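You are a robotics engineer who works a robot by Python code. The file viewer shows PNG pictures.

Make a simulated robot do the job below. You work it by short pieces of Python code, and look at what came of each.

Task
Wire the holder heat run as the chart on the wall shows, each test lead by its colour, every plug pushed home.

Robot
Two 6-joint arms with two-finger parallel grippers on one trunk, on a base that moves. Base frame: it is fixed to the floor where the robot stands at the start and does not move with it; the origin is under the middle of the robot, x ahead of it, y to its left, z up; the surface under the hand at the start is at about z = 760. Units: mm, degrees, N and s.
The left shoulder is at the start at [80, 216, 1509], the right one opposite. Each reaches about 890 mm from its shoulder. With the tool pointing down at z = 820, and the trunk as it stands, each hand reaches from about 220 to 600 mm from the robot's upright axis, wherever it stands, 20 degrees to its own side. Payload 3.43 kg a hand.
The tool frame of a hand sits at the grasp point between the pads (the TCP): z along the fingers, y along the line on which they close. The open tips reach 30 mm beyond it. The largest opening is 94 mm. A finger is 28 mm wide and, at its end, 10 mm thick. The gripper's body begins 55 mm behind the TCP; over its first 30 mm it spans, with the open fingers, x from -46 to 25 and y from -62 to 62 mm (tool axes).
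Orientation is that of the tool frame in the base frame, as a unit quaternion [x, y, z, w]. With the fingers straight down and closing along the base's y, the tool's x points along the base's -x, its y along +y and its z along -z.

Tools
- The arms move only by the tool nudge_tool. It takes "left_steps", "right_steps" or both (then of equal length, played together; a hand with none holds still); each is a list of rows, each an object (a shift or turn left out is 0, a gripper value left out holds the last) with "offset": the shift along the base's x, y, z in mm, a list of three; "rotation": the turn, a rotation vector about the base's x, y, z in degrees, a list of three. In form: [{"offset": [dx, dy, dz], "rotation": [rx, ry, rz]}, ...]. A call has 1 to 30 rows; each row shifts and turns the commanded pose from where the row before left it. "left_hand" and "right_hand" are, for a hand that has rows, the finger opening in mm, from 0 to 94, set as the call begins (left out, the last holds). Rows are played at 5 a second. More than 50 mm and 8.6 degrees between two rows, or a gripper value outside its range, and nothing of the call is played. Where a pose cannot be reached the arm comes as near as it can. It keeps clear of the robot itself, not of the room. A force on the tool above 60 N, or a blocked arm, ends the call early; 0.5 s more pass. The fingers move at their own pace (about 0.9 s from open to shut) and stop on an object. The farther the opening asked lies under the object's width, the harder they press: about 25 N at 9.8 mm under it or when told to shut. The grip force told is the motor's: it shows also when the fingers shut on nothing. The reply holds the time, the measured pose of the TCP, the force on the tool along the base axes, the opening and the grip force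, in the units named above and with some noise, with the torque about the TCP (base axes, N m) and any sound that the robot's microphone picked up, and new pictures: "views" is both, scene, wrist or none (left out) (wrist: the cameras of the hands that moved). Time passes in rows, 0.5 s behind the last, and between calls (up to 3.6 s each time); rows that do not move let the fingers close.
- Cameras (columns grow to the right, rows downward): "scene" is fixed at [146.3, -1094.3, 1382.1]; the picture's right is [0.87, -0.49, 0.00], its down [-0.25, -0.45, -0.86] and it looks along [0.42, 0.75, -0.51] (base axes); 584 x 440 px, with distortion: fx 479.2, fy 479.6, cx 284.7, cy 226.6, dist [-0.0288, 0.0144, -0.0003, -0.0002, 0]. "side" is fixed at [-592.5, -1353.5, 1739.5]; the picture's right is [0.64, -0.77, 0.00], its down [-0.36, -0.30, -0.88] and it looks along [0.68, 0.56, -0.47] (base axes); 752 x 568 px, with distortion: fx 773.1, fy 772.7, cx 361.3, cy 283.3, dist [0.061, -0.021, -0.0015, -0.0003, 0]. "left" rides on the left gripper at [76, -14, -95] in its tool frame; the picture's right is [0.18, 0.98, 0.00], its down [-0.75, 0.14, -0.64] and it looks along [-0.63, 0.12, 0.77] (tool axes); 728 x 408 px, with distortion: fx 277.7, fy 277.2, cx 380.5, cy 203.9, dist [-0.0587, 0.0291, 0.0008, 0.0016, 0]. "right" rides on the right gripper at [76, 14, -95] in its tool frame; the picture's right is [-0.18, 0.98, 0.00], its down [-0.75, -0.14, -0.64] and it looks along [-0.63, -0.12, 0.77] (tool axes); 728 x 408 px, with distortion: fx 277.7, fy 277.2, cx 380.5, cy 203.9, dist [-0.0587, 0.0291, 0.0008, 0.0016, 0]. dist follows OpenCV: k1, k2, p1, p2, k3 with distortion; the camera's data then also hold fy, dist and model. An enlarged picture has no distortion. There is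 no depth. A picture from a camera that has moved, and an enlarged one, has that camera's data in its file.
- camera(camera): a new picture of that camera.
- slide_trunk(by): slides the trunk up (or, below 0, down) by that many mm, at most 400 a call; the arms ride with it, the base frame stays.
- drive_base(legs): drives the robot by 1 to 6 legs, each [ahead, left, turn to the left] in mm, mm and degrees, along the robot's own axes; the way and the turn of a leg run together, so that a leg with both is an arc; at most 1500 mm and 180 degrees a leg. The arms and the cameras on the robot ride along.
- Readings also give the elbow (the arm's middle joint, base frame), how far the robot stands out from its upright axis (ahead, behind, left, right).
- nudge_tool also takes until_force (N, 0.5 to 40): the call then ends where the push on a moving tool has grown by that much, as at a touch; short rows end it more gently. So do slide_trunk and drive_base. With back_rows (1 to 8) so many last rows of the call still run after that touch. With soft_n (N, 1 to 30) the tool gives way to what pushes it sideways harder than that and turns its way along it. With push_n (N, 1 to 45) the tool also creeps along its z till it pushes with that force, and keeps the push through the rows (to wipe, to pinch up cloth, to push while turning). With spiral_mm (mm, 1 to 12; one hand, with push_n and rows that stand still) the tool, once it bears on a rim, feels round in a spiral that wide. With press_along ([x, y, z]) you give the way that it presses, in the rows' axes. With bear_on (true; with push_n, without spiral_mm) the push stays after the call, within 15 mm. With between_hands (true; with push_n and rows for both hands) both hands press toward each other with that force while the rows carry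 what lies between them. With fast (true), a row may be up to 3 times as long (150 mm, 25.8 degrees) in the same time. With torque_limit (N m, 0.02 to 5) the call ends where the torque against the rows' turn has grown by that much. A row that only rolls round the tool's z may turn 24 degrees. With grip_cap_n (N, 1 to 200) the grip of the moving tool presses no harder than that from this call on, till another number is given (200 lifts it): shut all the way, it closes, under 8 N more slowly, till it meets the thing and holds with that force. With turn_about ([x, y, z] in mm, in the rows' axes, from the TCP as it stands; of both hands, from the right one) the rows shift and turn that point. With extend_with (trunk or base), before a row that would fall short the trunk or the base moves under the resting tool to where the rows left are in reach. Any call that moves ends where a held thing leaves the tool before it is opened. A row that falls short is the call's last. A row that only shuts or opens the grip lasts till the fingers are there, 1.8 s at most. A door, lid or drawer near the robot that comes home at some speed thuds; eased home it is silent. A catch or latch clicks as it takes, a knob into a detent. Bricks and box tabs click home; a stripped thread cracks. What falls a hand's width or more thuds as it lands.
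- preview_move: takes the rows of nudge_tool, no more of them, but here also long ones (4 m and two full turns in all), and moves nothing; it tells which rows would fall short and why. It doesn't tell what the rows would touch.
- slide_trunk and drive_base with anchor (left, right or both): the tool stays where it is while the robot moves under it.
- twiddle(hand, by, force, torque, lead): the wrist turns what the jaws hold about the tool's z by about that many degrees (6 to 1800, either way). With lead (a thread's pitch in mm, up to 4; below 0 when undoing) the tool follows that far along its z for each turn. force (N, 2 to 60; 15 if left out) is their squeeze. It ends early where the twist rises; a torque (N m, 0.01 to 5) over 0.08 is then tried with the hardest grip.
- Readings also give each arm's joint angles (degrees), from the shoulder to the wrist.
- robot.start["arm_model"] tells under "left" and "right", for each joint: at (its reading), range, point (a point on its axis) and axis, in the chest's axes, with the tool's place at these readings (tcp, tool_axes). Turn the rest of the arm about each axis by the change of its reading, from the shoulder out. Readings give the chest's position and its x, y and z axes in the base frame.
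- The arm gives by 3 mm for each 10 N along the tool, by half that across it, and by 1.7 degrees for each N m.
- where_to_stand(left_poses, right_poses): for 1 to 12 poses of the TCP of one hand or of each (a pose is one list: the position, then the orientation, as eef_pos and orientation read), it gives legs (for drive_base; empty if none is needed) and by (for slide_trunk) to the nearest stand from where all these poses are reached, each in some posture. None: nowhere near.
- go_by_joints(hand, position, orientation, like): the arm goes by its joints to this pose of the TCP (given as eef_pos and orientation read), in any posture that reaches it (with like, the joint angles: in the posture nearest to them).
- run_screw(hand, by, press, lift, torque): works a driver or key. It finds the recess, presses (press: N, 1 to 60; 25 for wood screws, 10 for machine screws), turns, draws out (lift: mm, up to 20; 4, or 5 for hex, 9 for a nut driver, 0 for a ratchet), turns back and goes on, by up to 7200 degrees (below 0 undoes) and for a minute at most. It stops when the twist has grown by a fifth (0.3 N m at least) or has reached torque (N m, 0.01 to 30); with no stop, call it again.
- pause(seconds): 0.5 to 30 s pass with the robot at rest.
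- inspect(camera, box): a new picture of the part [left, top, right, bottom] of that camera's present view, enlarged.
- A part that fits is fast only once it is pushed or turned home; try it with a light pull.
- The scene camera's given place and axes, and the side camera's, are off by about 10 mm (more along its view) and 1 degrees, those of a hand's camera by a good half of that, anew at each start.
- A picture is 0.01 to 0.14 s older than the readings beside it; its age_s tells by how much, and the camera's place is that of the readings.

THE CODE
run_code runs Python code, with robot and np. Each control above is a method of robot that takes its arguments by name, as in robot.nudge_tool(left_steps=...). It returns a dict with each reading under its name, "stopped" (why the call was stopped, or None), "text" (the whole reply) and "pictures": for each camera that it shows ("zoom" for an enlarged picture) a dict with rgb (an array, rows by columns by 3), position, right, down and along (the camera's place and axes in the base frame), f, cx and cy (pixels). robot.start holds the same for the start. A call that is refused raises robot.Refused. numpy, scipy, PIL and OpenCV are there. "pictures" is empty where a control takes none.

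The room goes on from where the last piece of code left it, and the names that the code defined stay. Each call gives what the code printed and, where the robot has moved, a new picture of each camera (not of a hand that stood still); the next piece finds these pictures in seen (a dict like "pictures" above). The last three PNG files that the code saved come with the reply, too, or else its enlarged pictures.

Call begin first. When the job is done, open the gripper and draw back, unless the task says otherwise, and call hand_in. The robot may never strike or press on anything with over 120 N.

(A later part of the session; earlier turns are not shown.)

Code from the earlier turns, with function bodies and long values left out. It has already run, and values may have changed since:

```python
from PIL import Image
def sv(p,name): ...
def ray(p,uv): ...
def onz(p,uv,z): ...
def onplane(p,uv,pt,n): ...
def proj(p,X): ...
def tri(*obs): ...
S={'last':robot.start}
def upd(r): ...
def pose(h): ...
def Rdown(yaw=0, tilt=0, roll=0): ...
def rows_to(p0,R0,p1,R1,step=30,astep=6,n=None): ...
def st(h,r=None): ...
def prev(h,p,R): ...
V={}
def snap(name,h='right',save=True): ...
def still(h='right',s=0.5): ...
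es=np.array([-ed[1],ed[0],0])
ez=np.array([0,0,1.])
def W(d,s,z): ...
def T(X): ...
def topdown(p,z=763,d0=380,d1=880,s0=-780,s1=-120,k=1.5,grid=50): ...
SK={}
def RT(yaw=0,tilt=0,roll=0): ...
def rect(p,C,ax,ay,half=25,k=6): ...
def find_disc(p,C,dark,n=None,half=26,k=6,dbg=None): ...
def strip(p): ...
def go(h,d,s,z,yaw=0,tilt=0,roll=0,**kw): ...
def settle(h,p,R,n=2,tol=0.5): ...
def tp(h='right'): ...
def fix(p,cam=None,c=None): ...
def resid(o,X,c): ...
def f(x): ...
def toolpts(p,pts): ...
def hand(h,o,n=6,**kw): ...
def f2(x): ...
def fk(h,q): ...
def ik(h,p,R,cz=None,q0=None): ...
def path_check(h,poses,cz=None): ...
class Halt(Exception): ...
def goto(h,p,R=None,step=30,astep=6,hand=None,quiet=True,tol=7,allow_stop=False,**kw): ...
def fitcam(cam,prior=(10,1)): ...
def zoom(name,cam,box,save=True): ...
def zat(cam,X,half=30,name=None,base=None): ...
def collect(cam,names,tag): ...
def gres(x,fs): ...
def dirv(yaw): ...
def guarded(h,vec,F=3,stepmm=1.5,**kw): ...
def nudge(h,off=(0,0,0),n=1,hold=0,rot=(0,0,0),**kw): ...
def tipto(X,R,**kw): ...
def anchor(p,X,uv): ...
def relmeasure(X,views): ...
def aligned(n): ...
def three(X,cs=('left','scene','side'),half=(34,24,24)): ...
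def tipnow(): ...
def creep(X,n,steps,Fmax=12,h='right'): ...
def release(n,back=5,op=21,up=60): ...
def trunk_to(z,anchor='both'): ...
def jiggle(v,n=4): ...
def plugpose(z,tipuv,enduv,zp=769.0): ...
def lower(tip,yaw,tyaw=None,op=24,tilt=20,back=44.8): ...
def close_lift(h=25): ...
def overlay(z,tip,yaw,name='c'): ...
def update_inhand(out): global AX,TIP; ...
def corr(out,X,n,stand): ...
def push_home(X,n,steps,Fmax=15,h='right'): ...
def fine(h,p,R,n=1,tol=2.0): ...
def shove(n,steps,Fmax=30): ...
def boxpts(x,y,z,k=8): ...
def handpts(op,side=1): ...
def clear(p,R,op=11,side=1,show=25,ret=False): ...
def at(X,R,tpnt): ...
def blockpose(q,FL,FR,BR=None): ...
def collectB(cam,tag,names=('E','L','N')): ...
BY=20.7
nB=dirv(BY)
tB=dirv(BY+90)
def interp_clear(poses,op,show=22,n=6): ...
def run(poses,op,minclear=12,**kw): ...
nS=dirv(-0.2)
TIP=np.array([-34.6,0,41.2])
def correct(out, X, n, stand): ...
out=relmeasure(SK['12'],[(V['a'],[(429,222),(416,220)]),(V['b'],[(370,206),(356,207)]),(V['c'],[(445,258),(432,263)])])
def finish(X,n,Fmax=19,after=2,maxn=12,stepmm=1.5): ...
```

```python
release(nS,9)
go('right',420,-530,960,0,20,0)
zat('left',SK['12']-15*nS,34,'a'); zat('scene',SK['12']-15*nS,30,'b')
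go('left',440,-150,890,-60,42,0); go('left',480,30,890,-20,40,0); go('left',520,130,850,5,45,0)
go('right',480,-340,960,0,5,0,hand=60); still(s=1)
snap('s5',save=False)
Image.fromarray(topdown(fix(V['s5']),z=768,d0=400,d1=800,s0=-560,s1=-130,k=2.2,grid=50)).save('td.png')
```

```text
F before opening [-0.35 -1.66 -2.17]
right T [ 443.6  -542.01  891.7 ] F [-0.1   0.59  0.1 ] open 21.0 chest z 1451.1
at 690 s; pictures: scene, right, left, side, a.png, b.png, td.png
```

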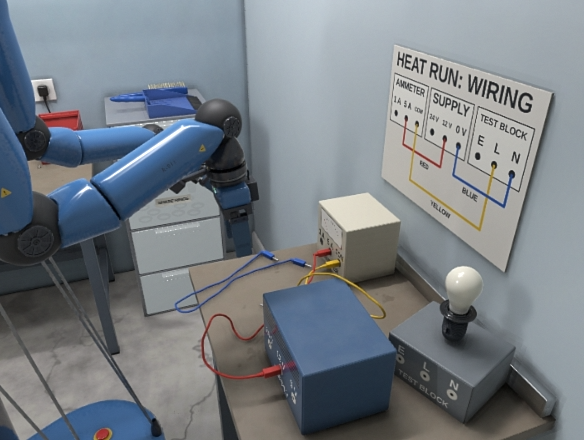

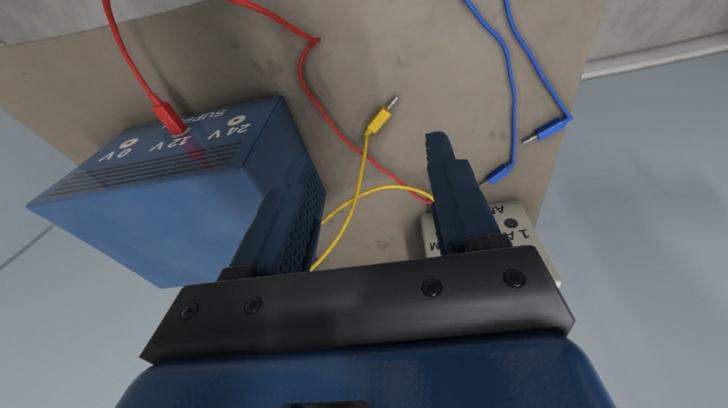

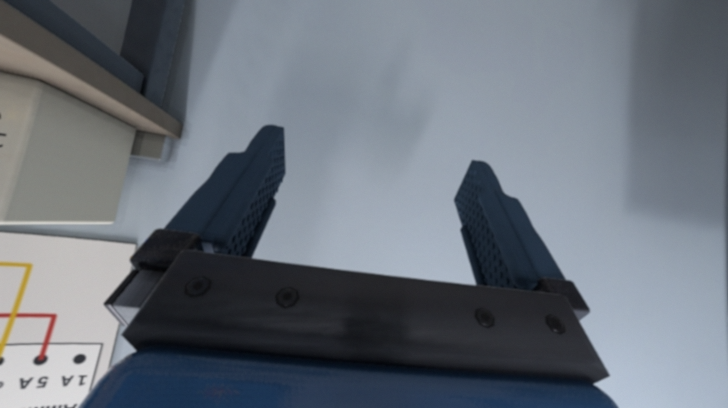

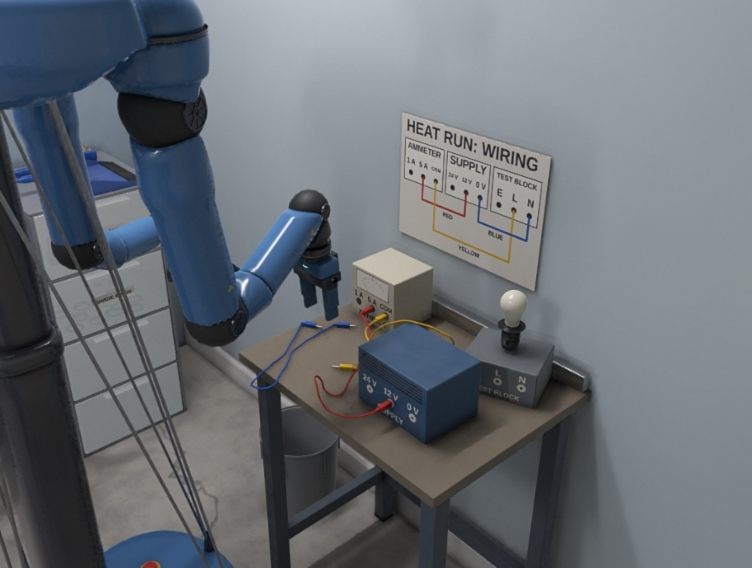

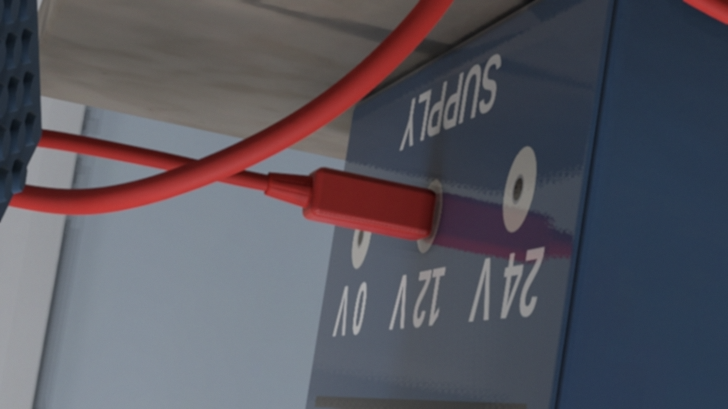

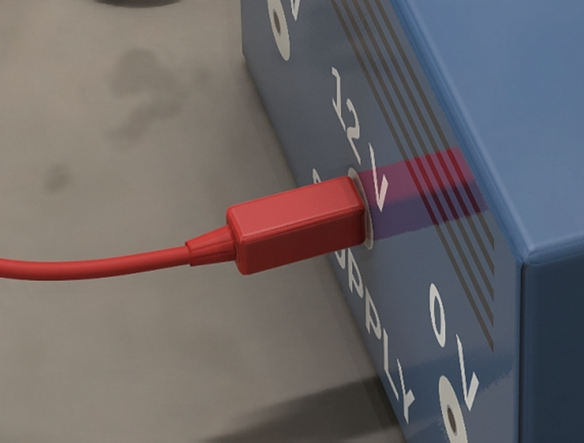

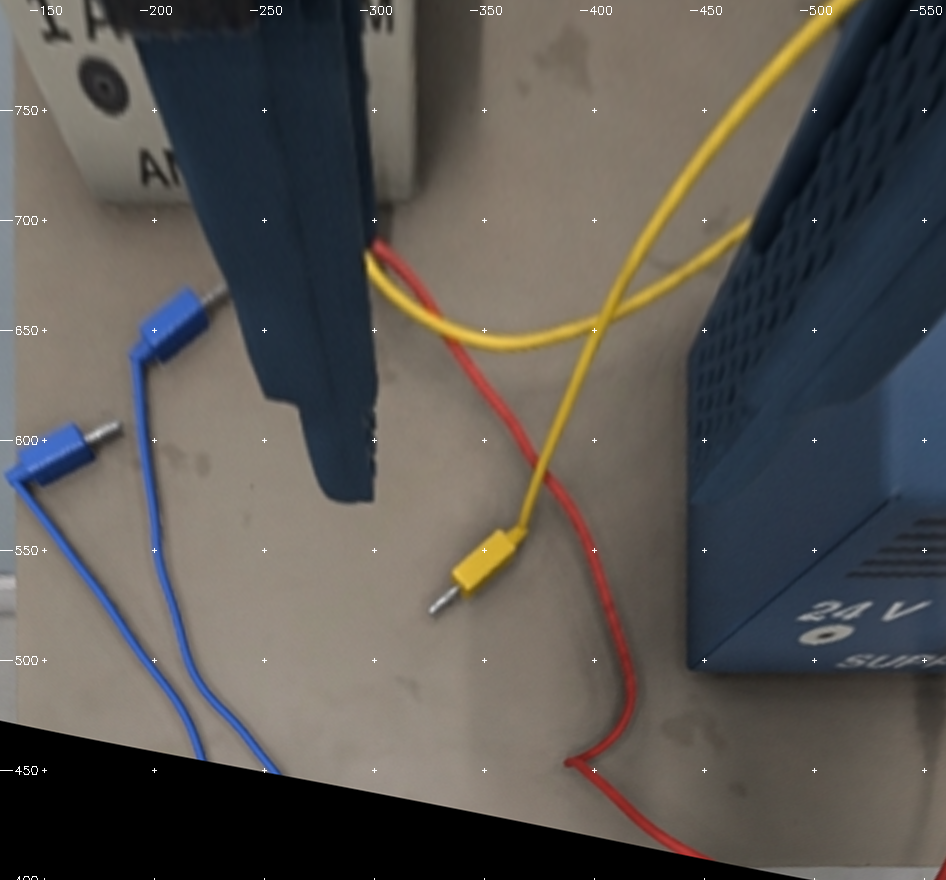

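```python
go('right',520,-325,900,-48,0,0,hand=24)
trunk_to(1350)
go('right',530,-335,840,-48,0,0,step=12); still(s=1)
z=zat('right',W(540,-346,768),60,'a')
zat('scene',W(590,-390,830),55,'b')
```

```text
chest 1350.3
right T [ 520.65 -327.15  899.3 ] F [-0.12  0.08  0.2 ] open 23.8 chest z 1350.3
left T [521.   131.32 849.9 ] F [ 0.33 -0.15 -0.5 ] open 94.0 chest z 1350.3
at 698 s; pictures: scene, right, side, a.png, b.png
```

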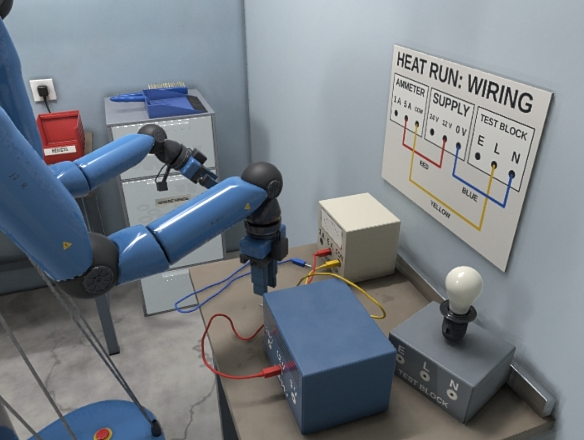

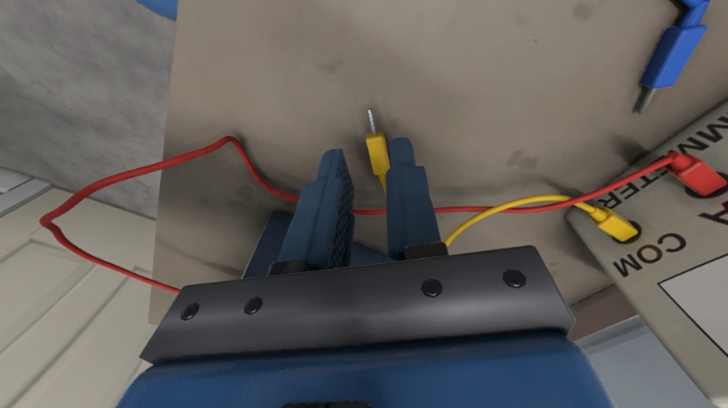

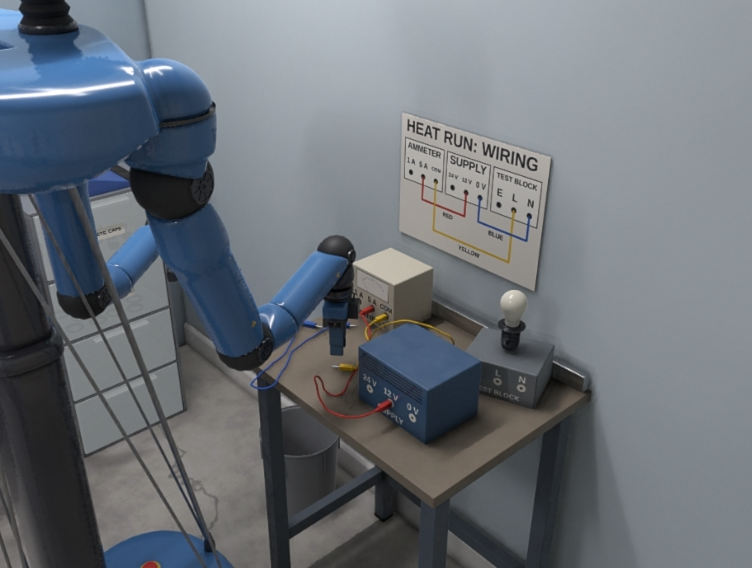

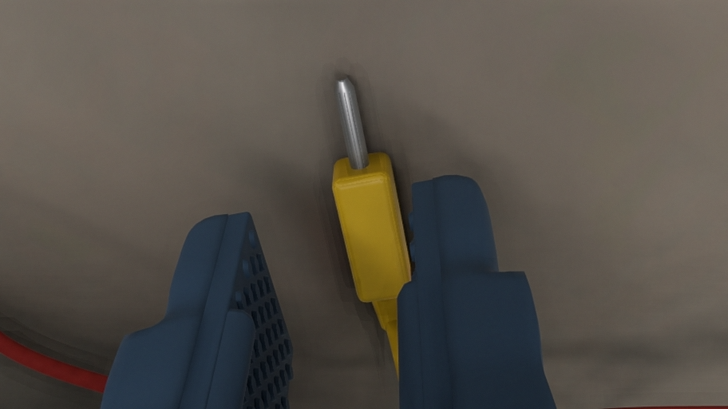

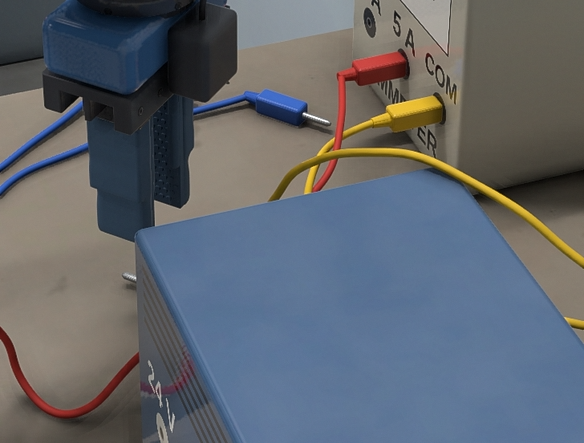

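```python
tip,yaw=plugpose(V['a'],(344,78),(391,326))
Cc=tip-31*dirv(yaw); R=RT(yaw-180,0); G=Cc.copy(); G[2]=805
goto('right',G,R,hand=22,step=8,until_force=4); still(s=0.5)
guarded('right',[0,0,-18],F=2.5,stepmm=0.7)
nudge('right',[0,0,1.0],hold=1); hand('right',0,n=6); st('right'); assert 9.5<S['last']['right_opening']<12.5
nudge('right',[0,0,15],n=3)
go('right',470,-300,806,-32,0,0,step=6,astep=3,until_force=5)
guarded('right',[0,0,-19],F=2.5,stepmm=0.8)
nudge('right',[0,0,0.8],hold=1); hand('right',20,n=5)
nudge('right',[0,0,50],n=7,hold=3); tp()
zat('scene',W(590,-390,830),75,'b')
```

```text
tip [ 521.48 -323.99  769.  ] yaw 130.6 len 58.1
guarded: stopped in row 23 (right hand): the force on the tool changed by as much as was asked; the commanded pose now lies on the row's line, as far along as the tool got
right T [ 542.02 -347.37  788.8 ] F [0.67 0.82 1.7 ] open 22.0 chest z 1350.3
right pos [476.2, -433.6, 791.1] F [0.5, 0.1, 0.5] open 11.0 g 25.5 J [-18.3, 14.9, 0.0, 79.3, -0.2, -94.1, 67.8] stop None
guarded: stopped in row 22 (right hand): the force on the tool changed by as much as was asked; the commanded pose now lies on the row's line, as far along as the tool got
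right T [ 470.12 -301.22  791.  ] F [-0.64 -0.41  1.3 ] open 10.9 chest z 1350.3
right T [ 468.95 -301.52  839.5 ] F [-0.07 -0.21 -0.3 ] open 20.0 chest z 1350.3
at 722 s; pictures: scene, right, side, b.png
```

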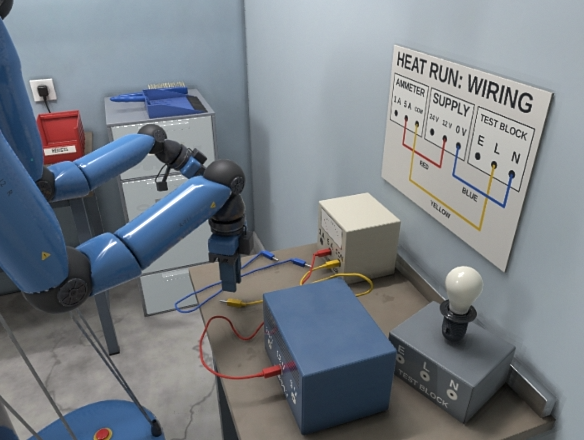

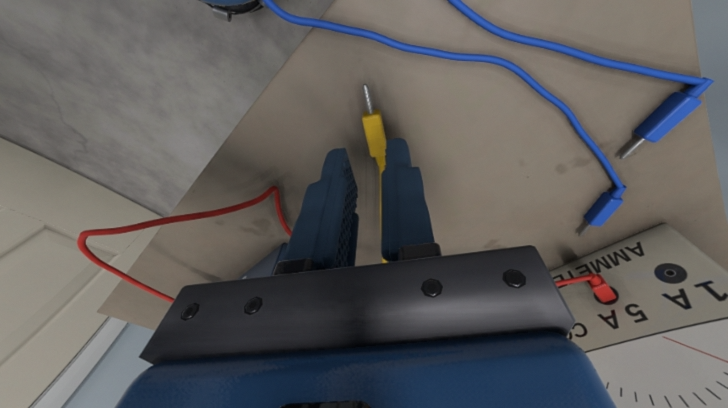

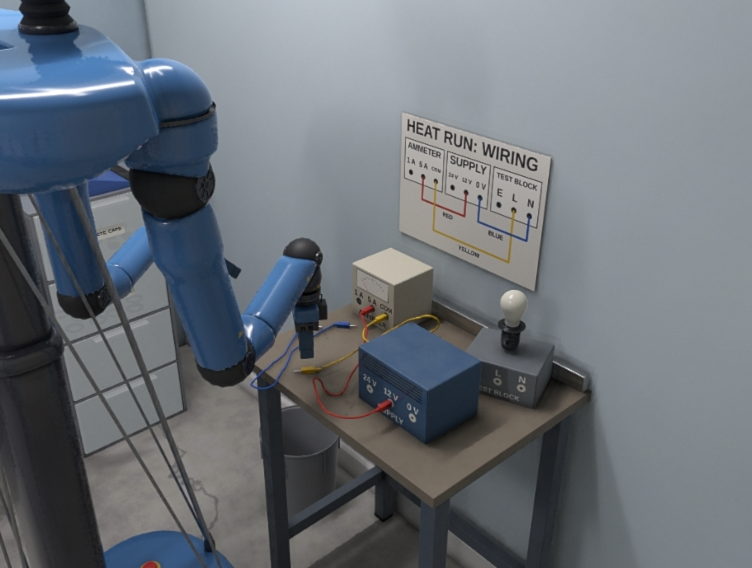

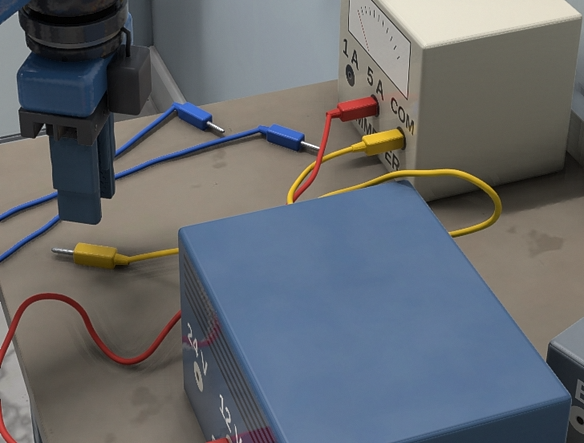

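```python
path=[(475,-290,865,0,0,0),(480,-290,865,80,5,0),(485,-305,830,148,20,0)]
path_check('right',path+[(483,-308,793,148,20,0),(483,-308,860,148,20,0)],cz=1380)
trunk_to(1380)
run(path,24,hand=24,step=15); still(s=1)
z=zat('right',W(470,-300,768),55,'a')
```

```text
(475, -290, 865, 0, 0, 0) [ -29    9    0   95    0 -104   29] err 0.0 margin 11 elbow [ 197. -442. 1028.] wrist [ 475. -290. 1070.]
(480, -290, 865, 80, 5, 0) [ -26    8    0   96    4 -101  -53] err 0.0 margin 14 elbow [ 193. -448. 1026.] wrist [ 477. -308. 1069.]
(485, -305, 830, 148, 20, 0) [ -19   16    0   78   16 -106 -127] err 0.0 margin 9 elbow [ 242. -444. 1041.] wrist [ 545. -342. 1023.]
(483, -308, 793, 148, 20, 0) [ -18   16    0   70   15  -99 -129] err 0.0 margin 16 elbow [ 244. -444. 1042.] wrist [ 543. -345.  986.]
(483, -308, 860, 148, 20, 0) [ -18   15    0   84   16 -111 -125] err 0.0 margin 4 elbow [ 239. -446. 1040.] wrist [ 543. -345. 1053.]
chest 1379.0
right T [ 468.54 -301.48  839.8 ] F [-0.21 -0.54  0.1 ] open 20.0 chest z 1379.0
left T [521.83 131.77 849.  ] F [ 0.71 -0.59 -0.8 ] open 94.0 chest z 1379.0
(475, -290, 865, 0, 0, 0) min clear 89 rail/supply
(480, -290, 865, 80, 5, 0) min clear 80 cam/supply
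(485, -305, 830, 148, 20, 0) min clear 33 cam/supply
at 732 s; pictures: scene, right, side, a.png
```

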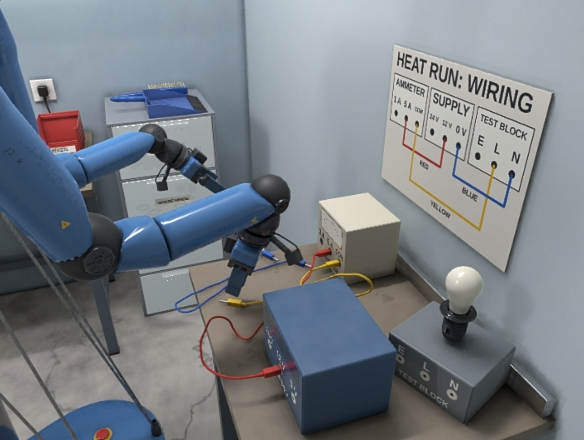

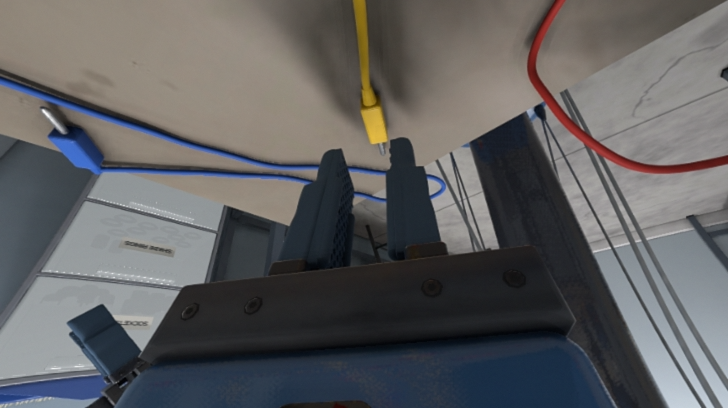

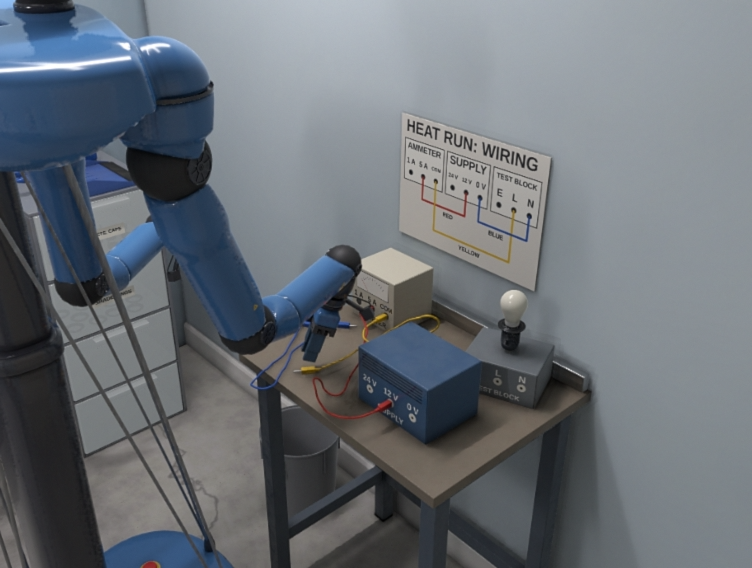

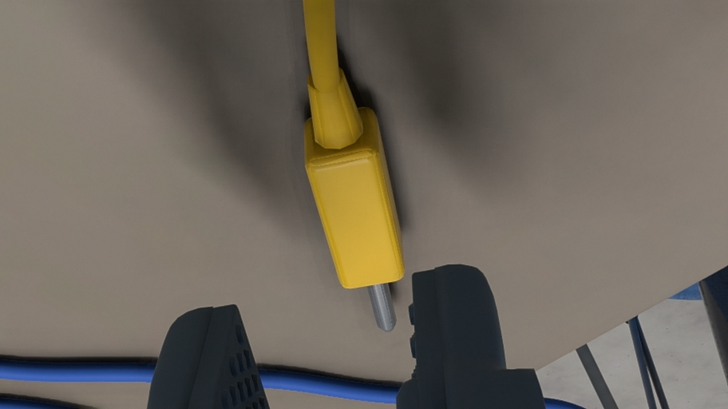

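```python
tip,yaw=plugpose(V['a'],(388,330),(325,82))
lower(tip,yaw,back=46)
```

```text
tip [ 445.29 -282.27  769.  ] yaw 147.6 len 57.5
guarded: stopped in row 20 (right hand): the force on the tool changed by as much as was asked; the commanded pose now lies on the row's line, as far along as the tool got
right T [ 483.17 -307.02  794.3 ] F [-0.27  0.97  1.2 ] open 24.2 chest z 1379.0
at 739 s; pictures: scene, right, side, a.png
```

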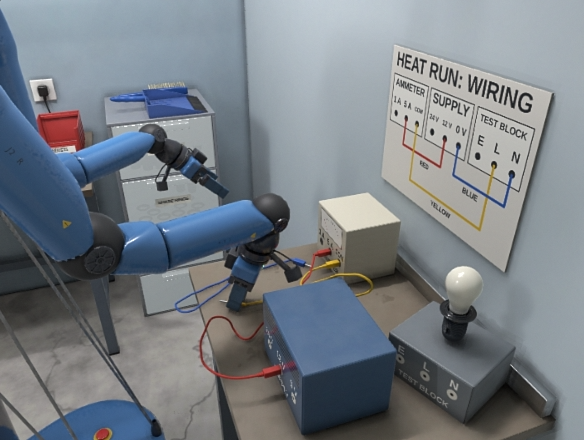

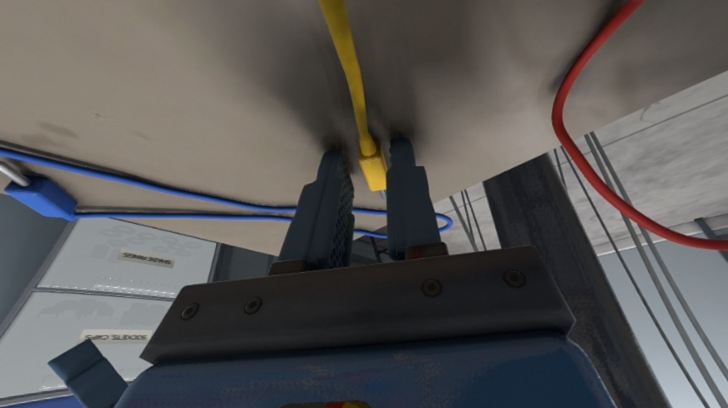

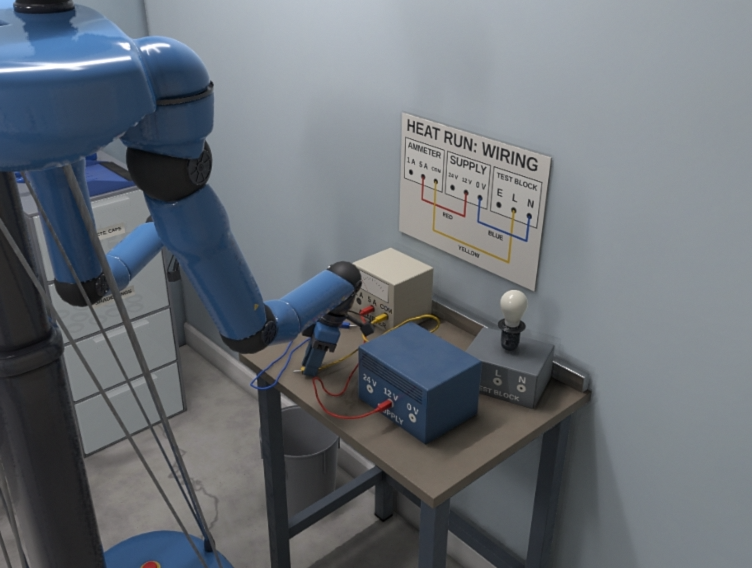

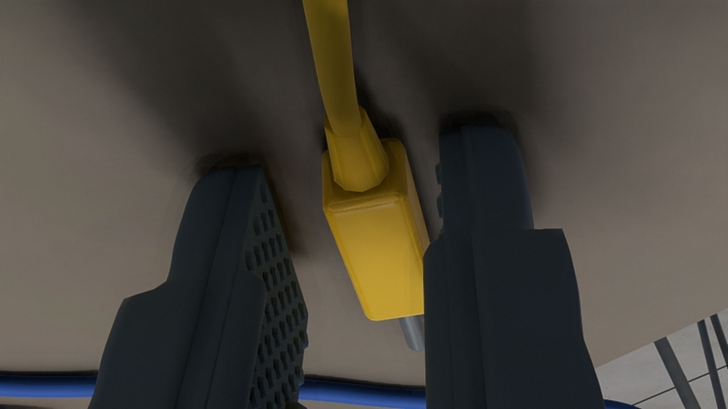

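```python
nudge('right',[0,0,0.8],hold=1); nudge('right',-1.0*dirv(yaw),n=2,hold=2)
hand('right',0,n=6); st('right'); assert 9.5<S['last']['right_opening']<12
nudge('right',[0,0,25],n=4,hold=2); zoom('b','right',[275,105,465,215])
path=[(500,-290,860,100,15,0),(560,-310,930,45,15,0),(640,-420,970,25,20,0),(675,-560,960,20,20,0),(670,-670,930,20.7,20,20)]
path_check('right',path+[(665,-668,828,20.7,20,35),(690,-658,828,20.7,20,35)])
run(path[:3],11,step=12,astep=4,until_force=5); tp()
```

```text
right pos [427.6, -383.5, 794.6] F [1.0, -0.4, 0.0] open 10.8 g 25.1 J [-18.4, 16.0, 0.0, 71.0, 15.7, -99.2, -128.1] stop None
(500, -290, 860, 100, 15, 0) [-20  11   0  91  15 -99 -77] err 0.0 margin 16 elbow [ 210. -452. 1030.] wrist [ 509. -342. 1058.]
(560, -310, 930, 45, 15, 0) [ -19   14    0   99    7 -100  -24] err 0.0 margin 15 elbow [ 233. -447. 1037.] wrist [ 523. -348. 1128.]
(640, -420, 970, 25, 20, 0) [ -5  21   0  96   7 -98 -18] err 0.0 margin 17 elbow [ 277. -474. 1054.] wrist [ 577. -450. 1163.]
(675, -560, 960, 20, 20, 0) [ 11  27   0  85  10 -94 -29] err 0.0 margin 21 elbow [ 306. -525. 1072.] wrist [ 609. -584. 1153.]
(670, -670, 930, 20.7, 20, 20) [ 28  40   0  54  28 -94 -43] err 0.0 margin 21 elbow [ 345. -608. 1124.] wrist [ 628. -756. 1111.]
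(665, -668, 828, 20.7, 20, 35) [ 30  51   0  12  37 -75 -57] err 29.0 margin 10 elbow [ 378. -640. 1179.] wrist [ 609. -775. 1004.]
(690, -658, 828, 20.7, 20, 35) [ 28  51   0  12  38 -72 -55] err 39.3 margin 10 elbow [ 385. -631. 1182.] wrist [ 622. -758. 1009.]
(500, -290, 860, 100, 15, 0) min clear 26 cam/supply
(560, -310, 930, 45, 15, 0) min clear 53 cam/supply
(640, -420, 970, 25, 20, 0) min clear 48 tips/supply
right T [ 638.18 -421.78  971.6 ] F [-0.26 -0.25 -0.4 ] open 10.8 chest z 1379.0
at 757 s; pictures: scene, right, side, b.png
```

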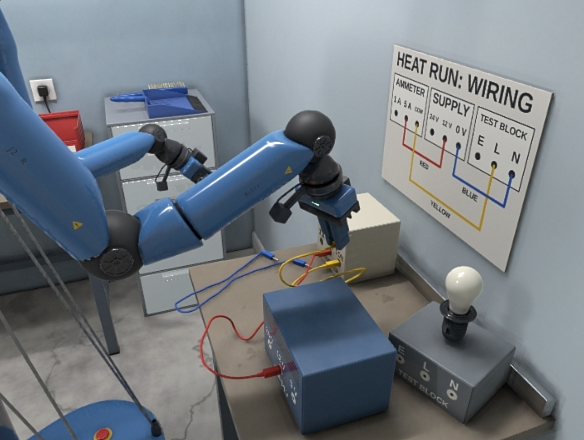

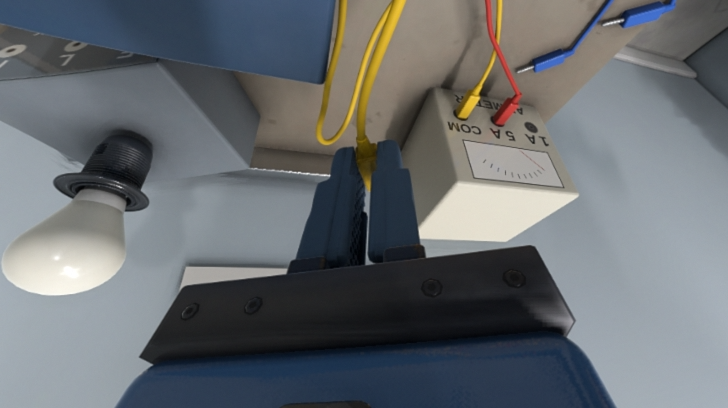

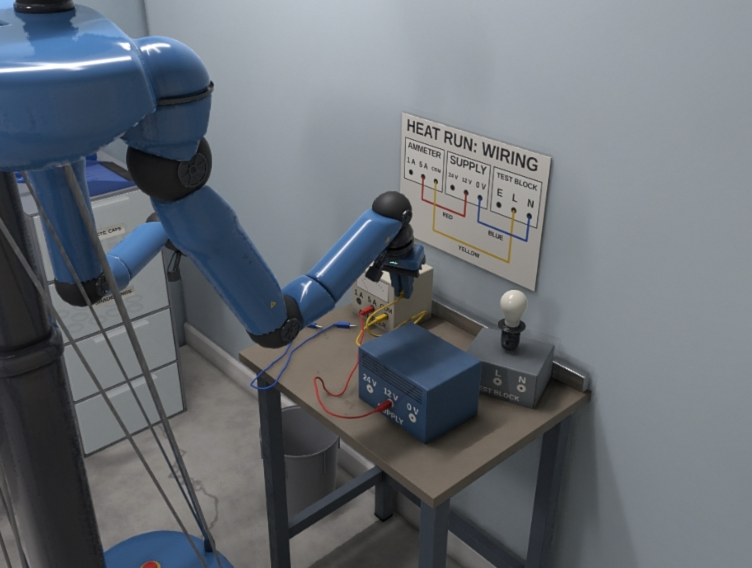

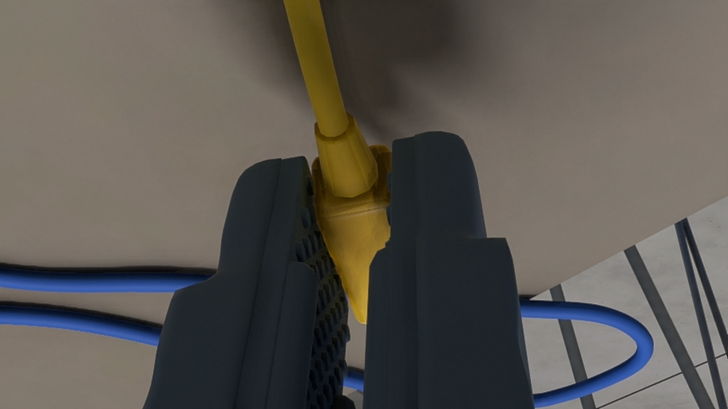

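```python
pp=fix(snap('tmp',save=False)); pT,RTc=pose('right')
# camera in the tool frame (with calibration), from nominal mount
CAMT=dict(pp); 
M0=np.array([[-0.18,0.98,0],[-0.75,-0.14,-0.64],[-0.63,-0.12,0.77]]).T
raw=V['tmp']; Mraw=RTc.inv().as_matrix()@np.stack([raw['right'],raw['down'],raw['along']],1); praw=RTc.inv().apply(raw['position']-pT); print(praw,Mraw.T)
def intool(p):
    q=dict(p); q['position']=praw; q['right'],q['down'],q['along']=Mraw.T; q.pop('fixed',None); q['hand']='right'; return fix(q)
ct=intool(raw)
def pair(c,uvA,uvB,vec):
    o,a=ray(c,uvA); o,b=ray(c,uvB); x,res,_,_=np.linalg.lstsq(np.stack([a,-b],1),vec,rcond=None); A,B=o+a*x[0],o+b*x[1]
    return A,B,np.linalg.norm(A-B-vec)
for nm,a,b in [('3 out',(477,188),(294,215)),('9 in',(480,179),(288,207)),('home',(483,169),(281,200))]:
    A,B,e=pair(ct,a,b,np.array([0,123.8,0])); m=(A+B)/2; ax=np.array([-np.cos(np.radians(20)),0,np.sin(np.radians(20))]); up=np.array([-np.sin(np.radians(20)),0,-np.cos(np.radians(20))])
    print(nm,m,'along %.1f up %.1f y %.1f'%(m@ax,m@up,m[1]),e)
print('TIP',np.array([-36.4,-0.97,40.09])@ax,np.array([-36.4,-0.97,40.09])@up)
run([(670,-560,965,20,20,0),(665,-680,940,20.7,20,15)],11,step=10,astep=4,until_force=5); tp()
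trunk_to(1300)
```

```text
[ 75.28  14.96 -94.58] [[-0.18  0.98 -0.  ]
 [-0.75 -0.14 -0.64]
 [-0.63 -0.12  0.77]]
3 out [-38.61  -0.63  41.61] along 50.5 up -25.9 y -0.6 0.2637550299607028
9 in [-28.86  -0.04  38.37] along 40.2 up -26.2 y -0.0 0.41375306192056166
home [-19.29   0.29  34.49] along 29.9 up -25.8 y 0.3 0.027895510710925473
TIP 47.91639894253312 -25.22274395025273
(670, -560, 965, 20, 20, 0) min clear 45 tips/supply
(665, -680, 940, 20.7, 20, 15) min clear 28 tips/supply
right T [ 664.65 -677.85  939.6 ] F [-0.51  1.23  0.  ] open 10.8 chest z 1379.0
chest 1301.9
right T [ 665.38 -679.15  939.3 ] F [ 0.15  0.94 -1.2 ] open 10.8 chest z 1301.9
left T [522.48 130.97 849.6 ] F [ 0.45 -0.84  0.5 ] open 94.0 chest z 1301.9
at 771 s; pictures: scene, right, side
```

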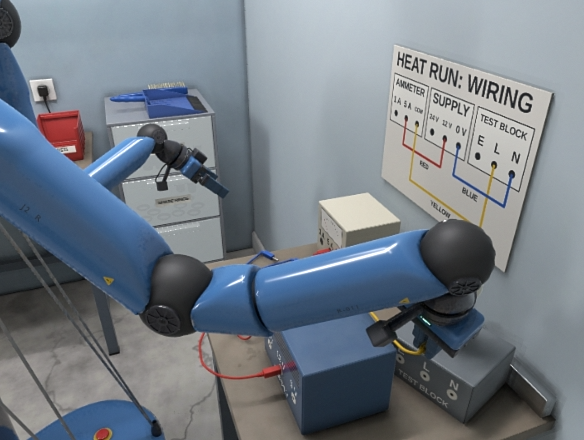

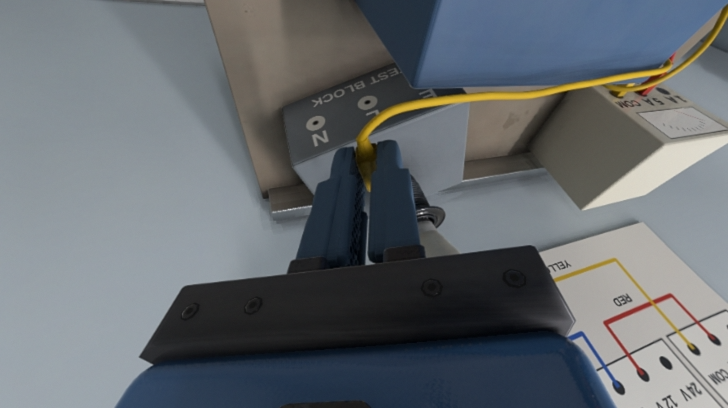

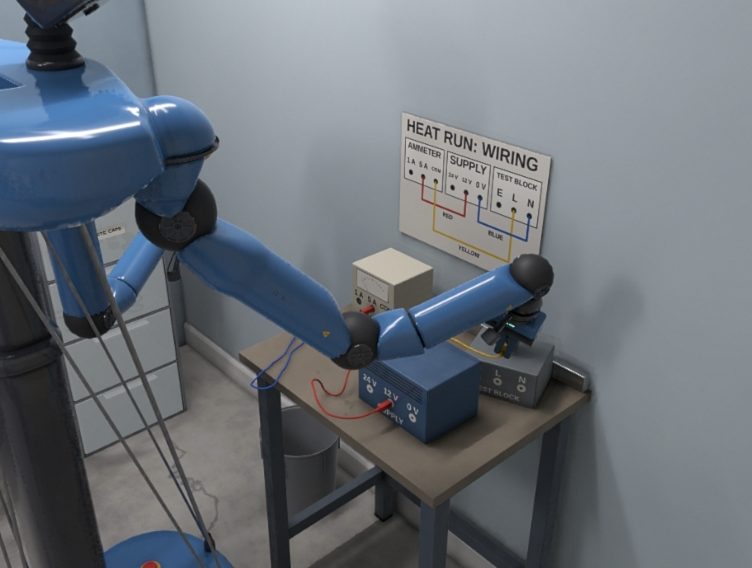

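```python
path_check('left',[(530,0,900,-30,35,0),(570,-130,940,-62,30,0)])
go('left',530,0,900,-30,35,0); go('left',570,-130,940,-62,30,0); still(s=1)
zat('left',W(660,-400,820),90,'a')
```

```text
(530, 0, 900, -30, 35, 0) [ 20   0   0 120  26 -96 -42] err 0.0 margin 19 elbow [153. -43. 940.] wrist [ 428.   59. 1068.]
(570, -130, 940, -62, 30, 0) [   2   15    0  111   29 -110  -51] err 0.0 margin 5 elbow [243. -51. 961.] wrist [ 522.  -40. 1118.]
at 776 s; pictures: scene, left, side, a.png
```

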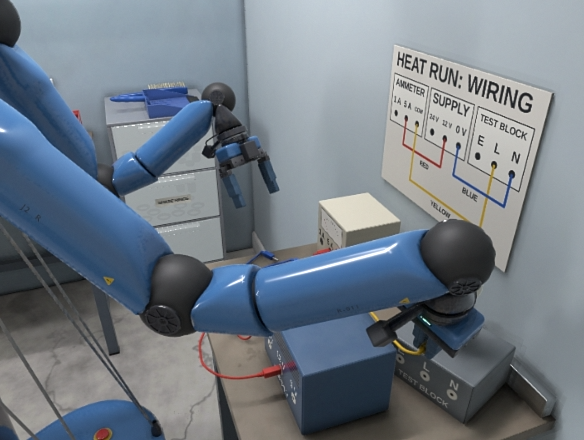

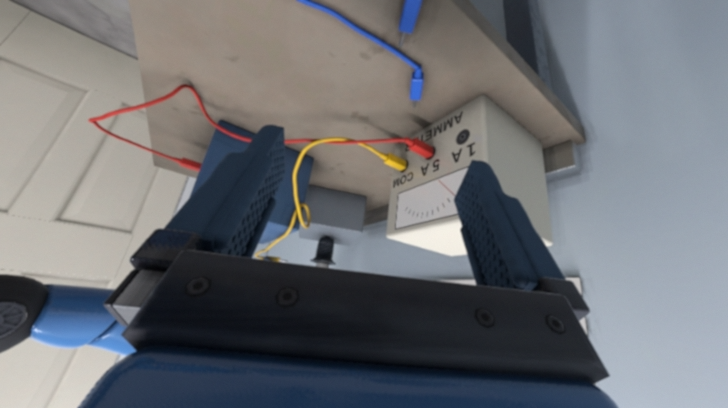

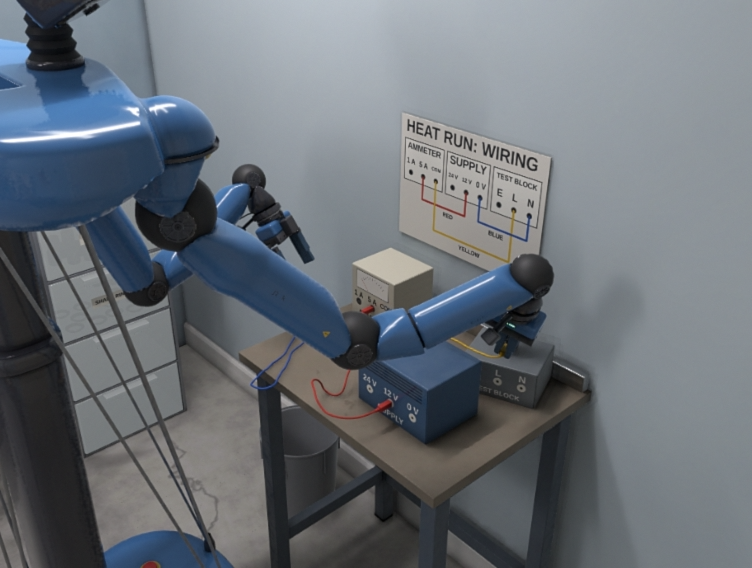

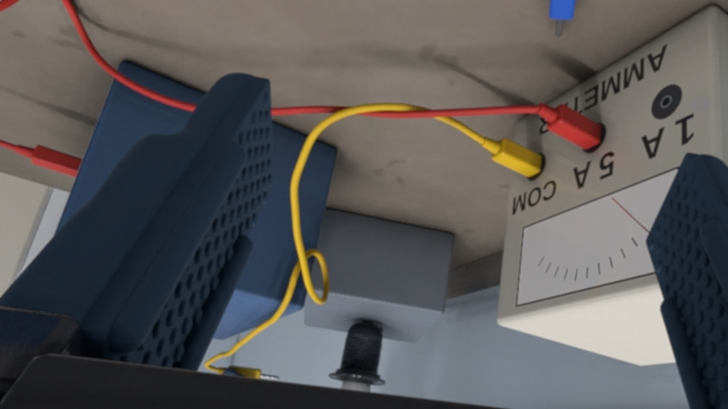

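```python
go('left',580,-130,890,-55,40,0)
go('right',665,-685,900,20.7,20,25,step=10,astep=4,until_force=5)
trunk_to(1245)
TIP=47.8*ax-26.0*up; AX=ax.copy(); RL_=RT(BY,20,35)
def tpose(X,R): 
    p=T(np.array(X)-R.apply(TIP)); return p
a1=tpose(SK['L']-12*nB-14*tB+25*ez,RL_); a2=tpose(SK['L']-9*nB-0*tB,RL_)
path=[(*a1,BY,20,35),(*a2,BY,20,35)]; path_check('right',path+[(*tpose(SK['L']+18*nB,RL_),BY,20,35)])
run(path,11,minclear=4,step=5,astep=3,until_force=5); still(s=1); tp(); print(S['last']['right_mean force'])
zoom('a','right',[230,80,540,280]); zat('side',SK['L'],35,'b'); zat('scene',SK['L'],40,'c')
```

```text
chest 1245.6
right T [ 665.54 -684.29  902.8 ] F [0.37 3.21 1.3 ] open 10.8 chest z 1245.6
left T [ 576.86 -130.63  891.4 ] F [-0.71 -0.02 -0.7 ] open 94.0 chest z 1245.6
(np.float64(664.3519543749641), np.float64(-681.307830376047), np.float64(852.1742917603797), 20.7, 20, 35) [  32   48    0   45   38 -105  -40] err 0.0 margin 10 elbow [ 366. -642. 1032.] wrist [ 638. -809. 1010.]
(np.float64(662.2096386545442), np.float64(-667.1511894130911), np.float64(827.1742917603797), 20.7, 20, 35) [  31   46    0   44   38 -102  -41] err 0.0 margin 13 elbow [ 362. -633. 1021.] wrist [ 636. -795.  985.]
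(np.float64(687.4666274869506), np.float64(-657.6073686310511), np.float64(827.1742917603797), 20.7, 20, 35) [ 29  52   0  32  38 -96 -43] err 0.0 margin 19 elbow [ 387. -636. 1053.] wrist [ 661. -786.  985.]
(np.float64(664.3519543749641), np.float64(-681.307830376047), np.float64(852.1742917603797), 20.7, 20, 35) min clear 12 tips/supply
(np.float64(662.2096386545442), np.float64(-667.1511894130911), np.float64(827.1742917603797), 20.7, 20, 35) min clear 3 tips/supply
Traceback (most recent call last):
  File "code105", line 10, in <module>
    run(path,11,minclear=4,step=5,astep=3,until_force=5); still(s=1); tp(); print(S['last']['right_mean force'])
    ~~~^^^^^^^^^^^^^^^^^^^^^^^^^^^^^^^^^^^^^^^^^^^^^^^^^
  File "code90", line 11, in run
    if interp_clear(poses,op)<minclear: raise Halt('clearance')
                                        ^^^^^^^^^^^^^^^^^^^^^^^
Halt: clearance
at 781 s; pictures: scene, right, left, side
```

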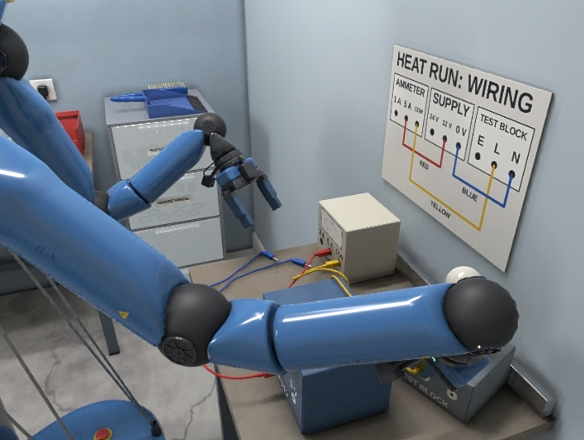

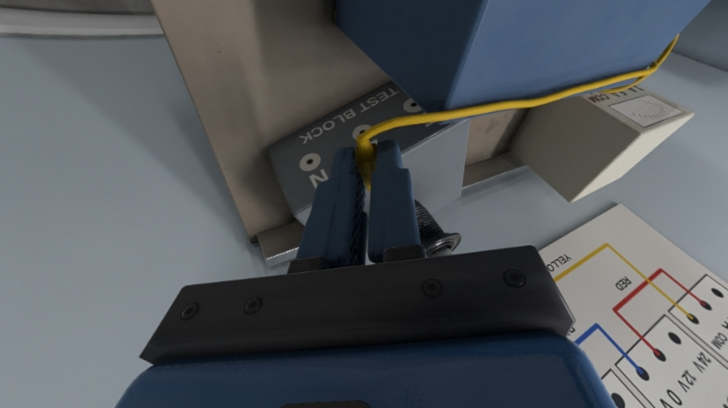

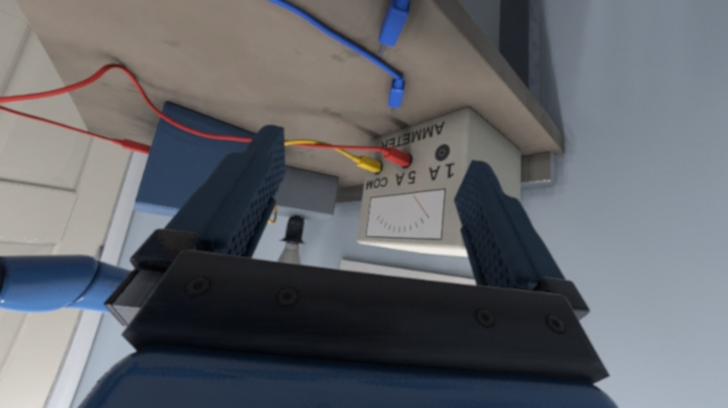

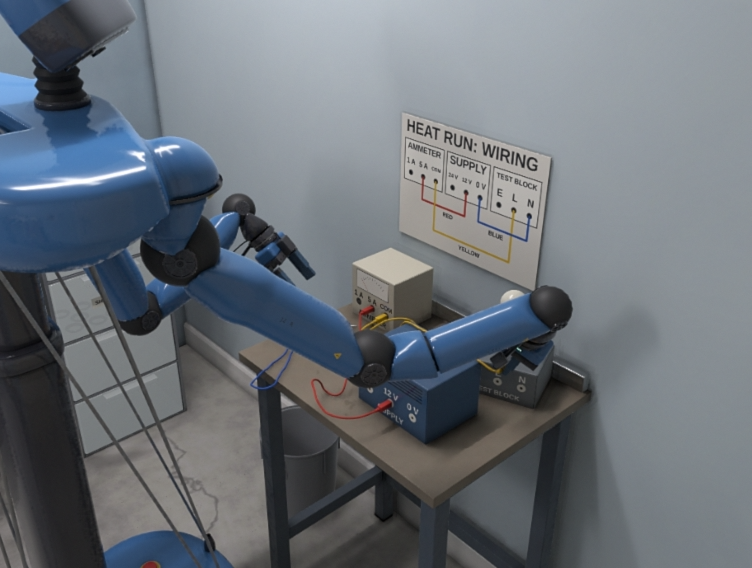

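```python
r=still(s=2); print(T(r['right_mean force']),T(r['right_wrist_torque'])); clear(*pose('right'),11,show=35)
go('left',570,-150,900,-72,38,0); still(s=0.6)
zat('left',W(640,-500,870),55,'a'); zoom('b','right',[340,10,700,212]); zat('scene',W(640,-440,870),50,'c')
```

```text
[-0.83  2.77  1.34] [ 0.08  0.05 -0.06]
[ 665.92 -684.73  903.1 ] tips/supply 19 fing/supply 24
at 785 s; pictures: scene, left, side, a.png, b.png, c.png
```

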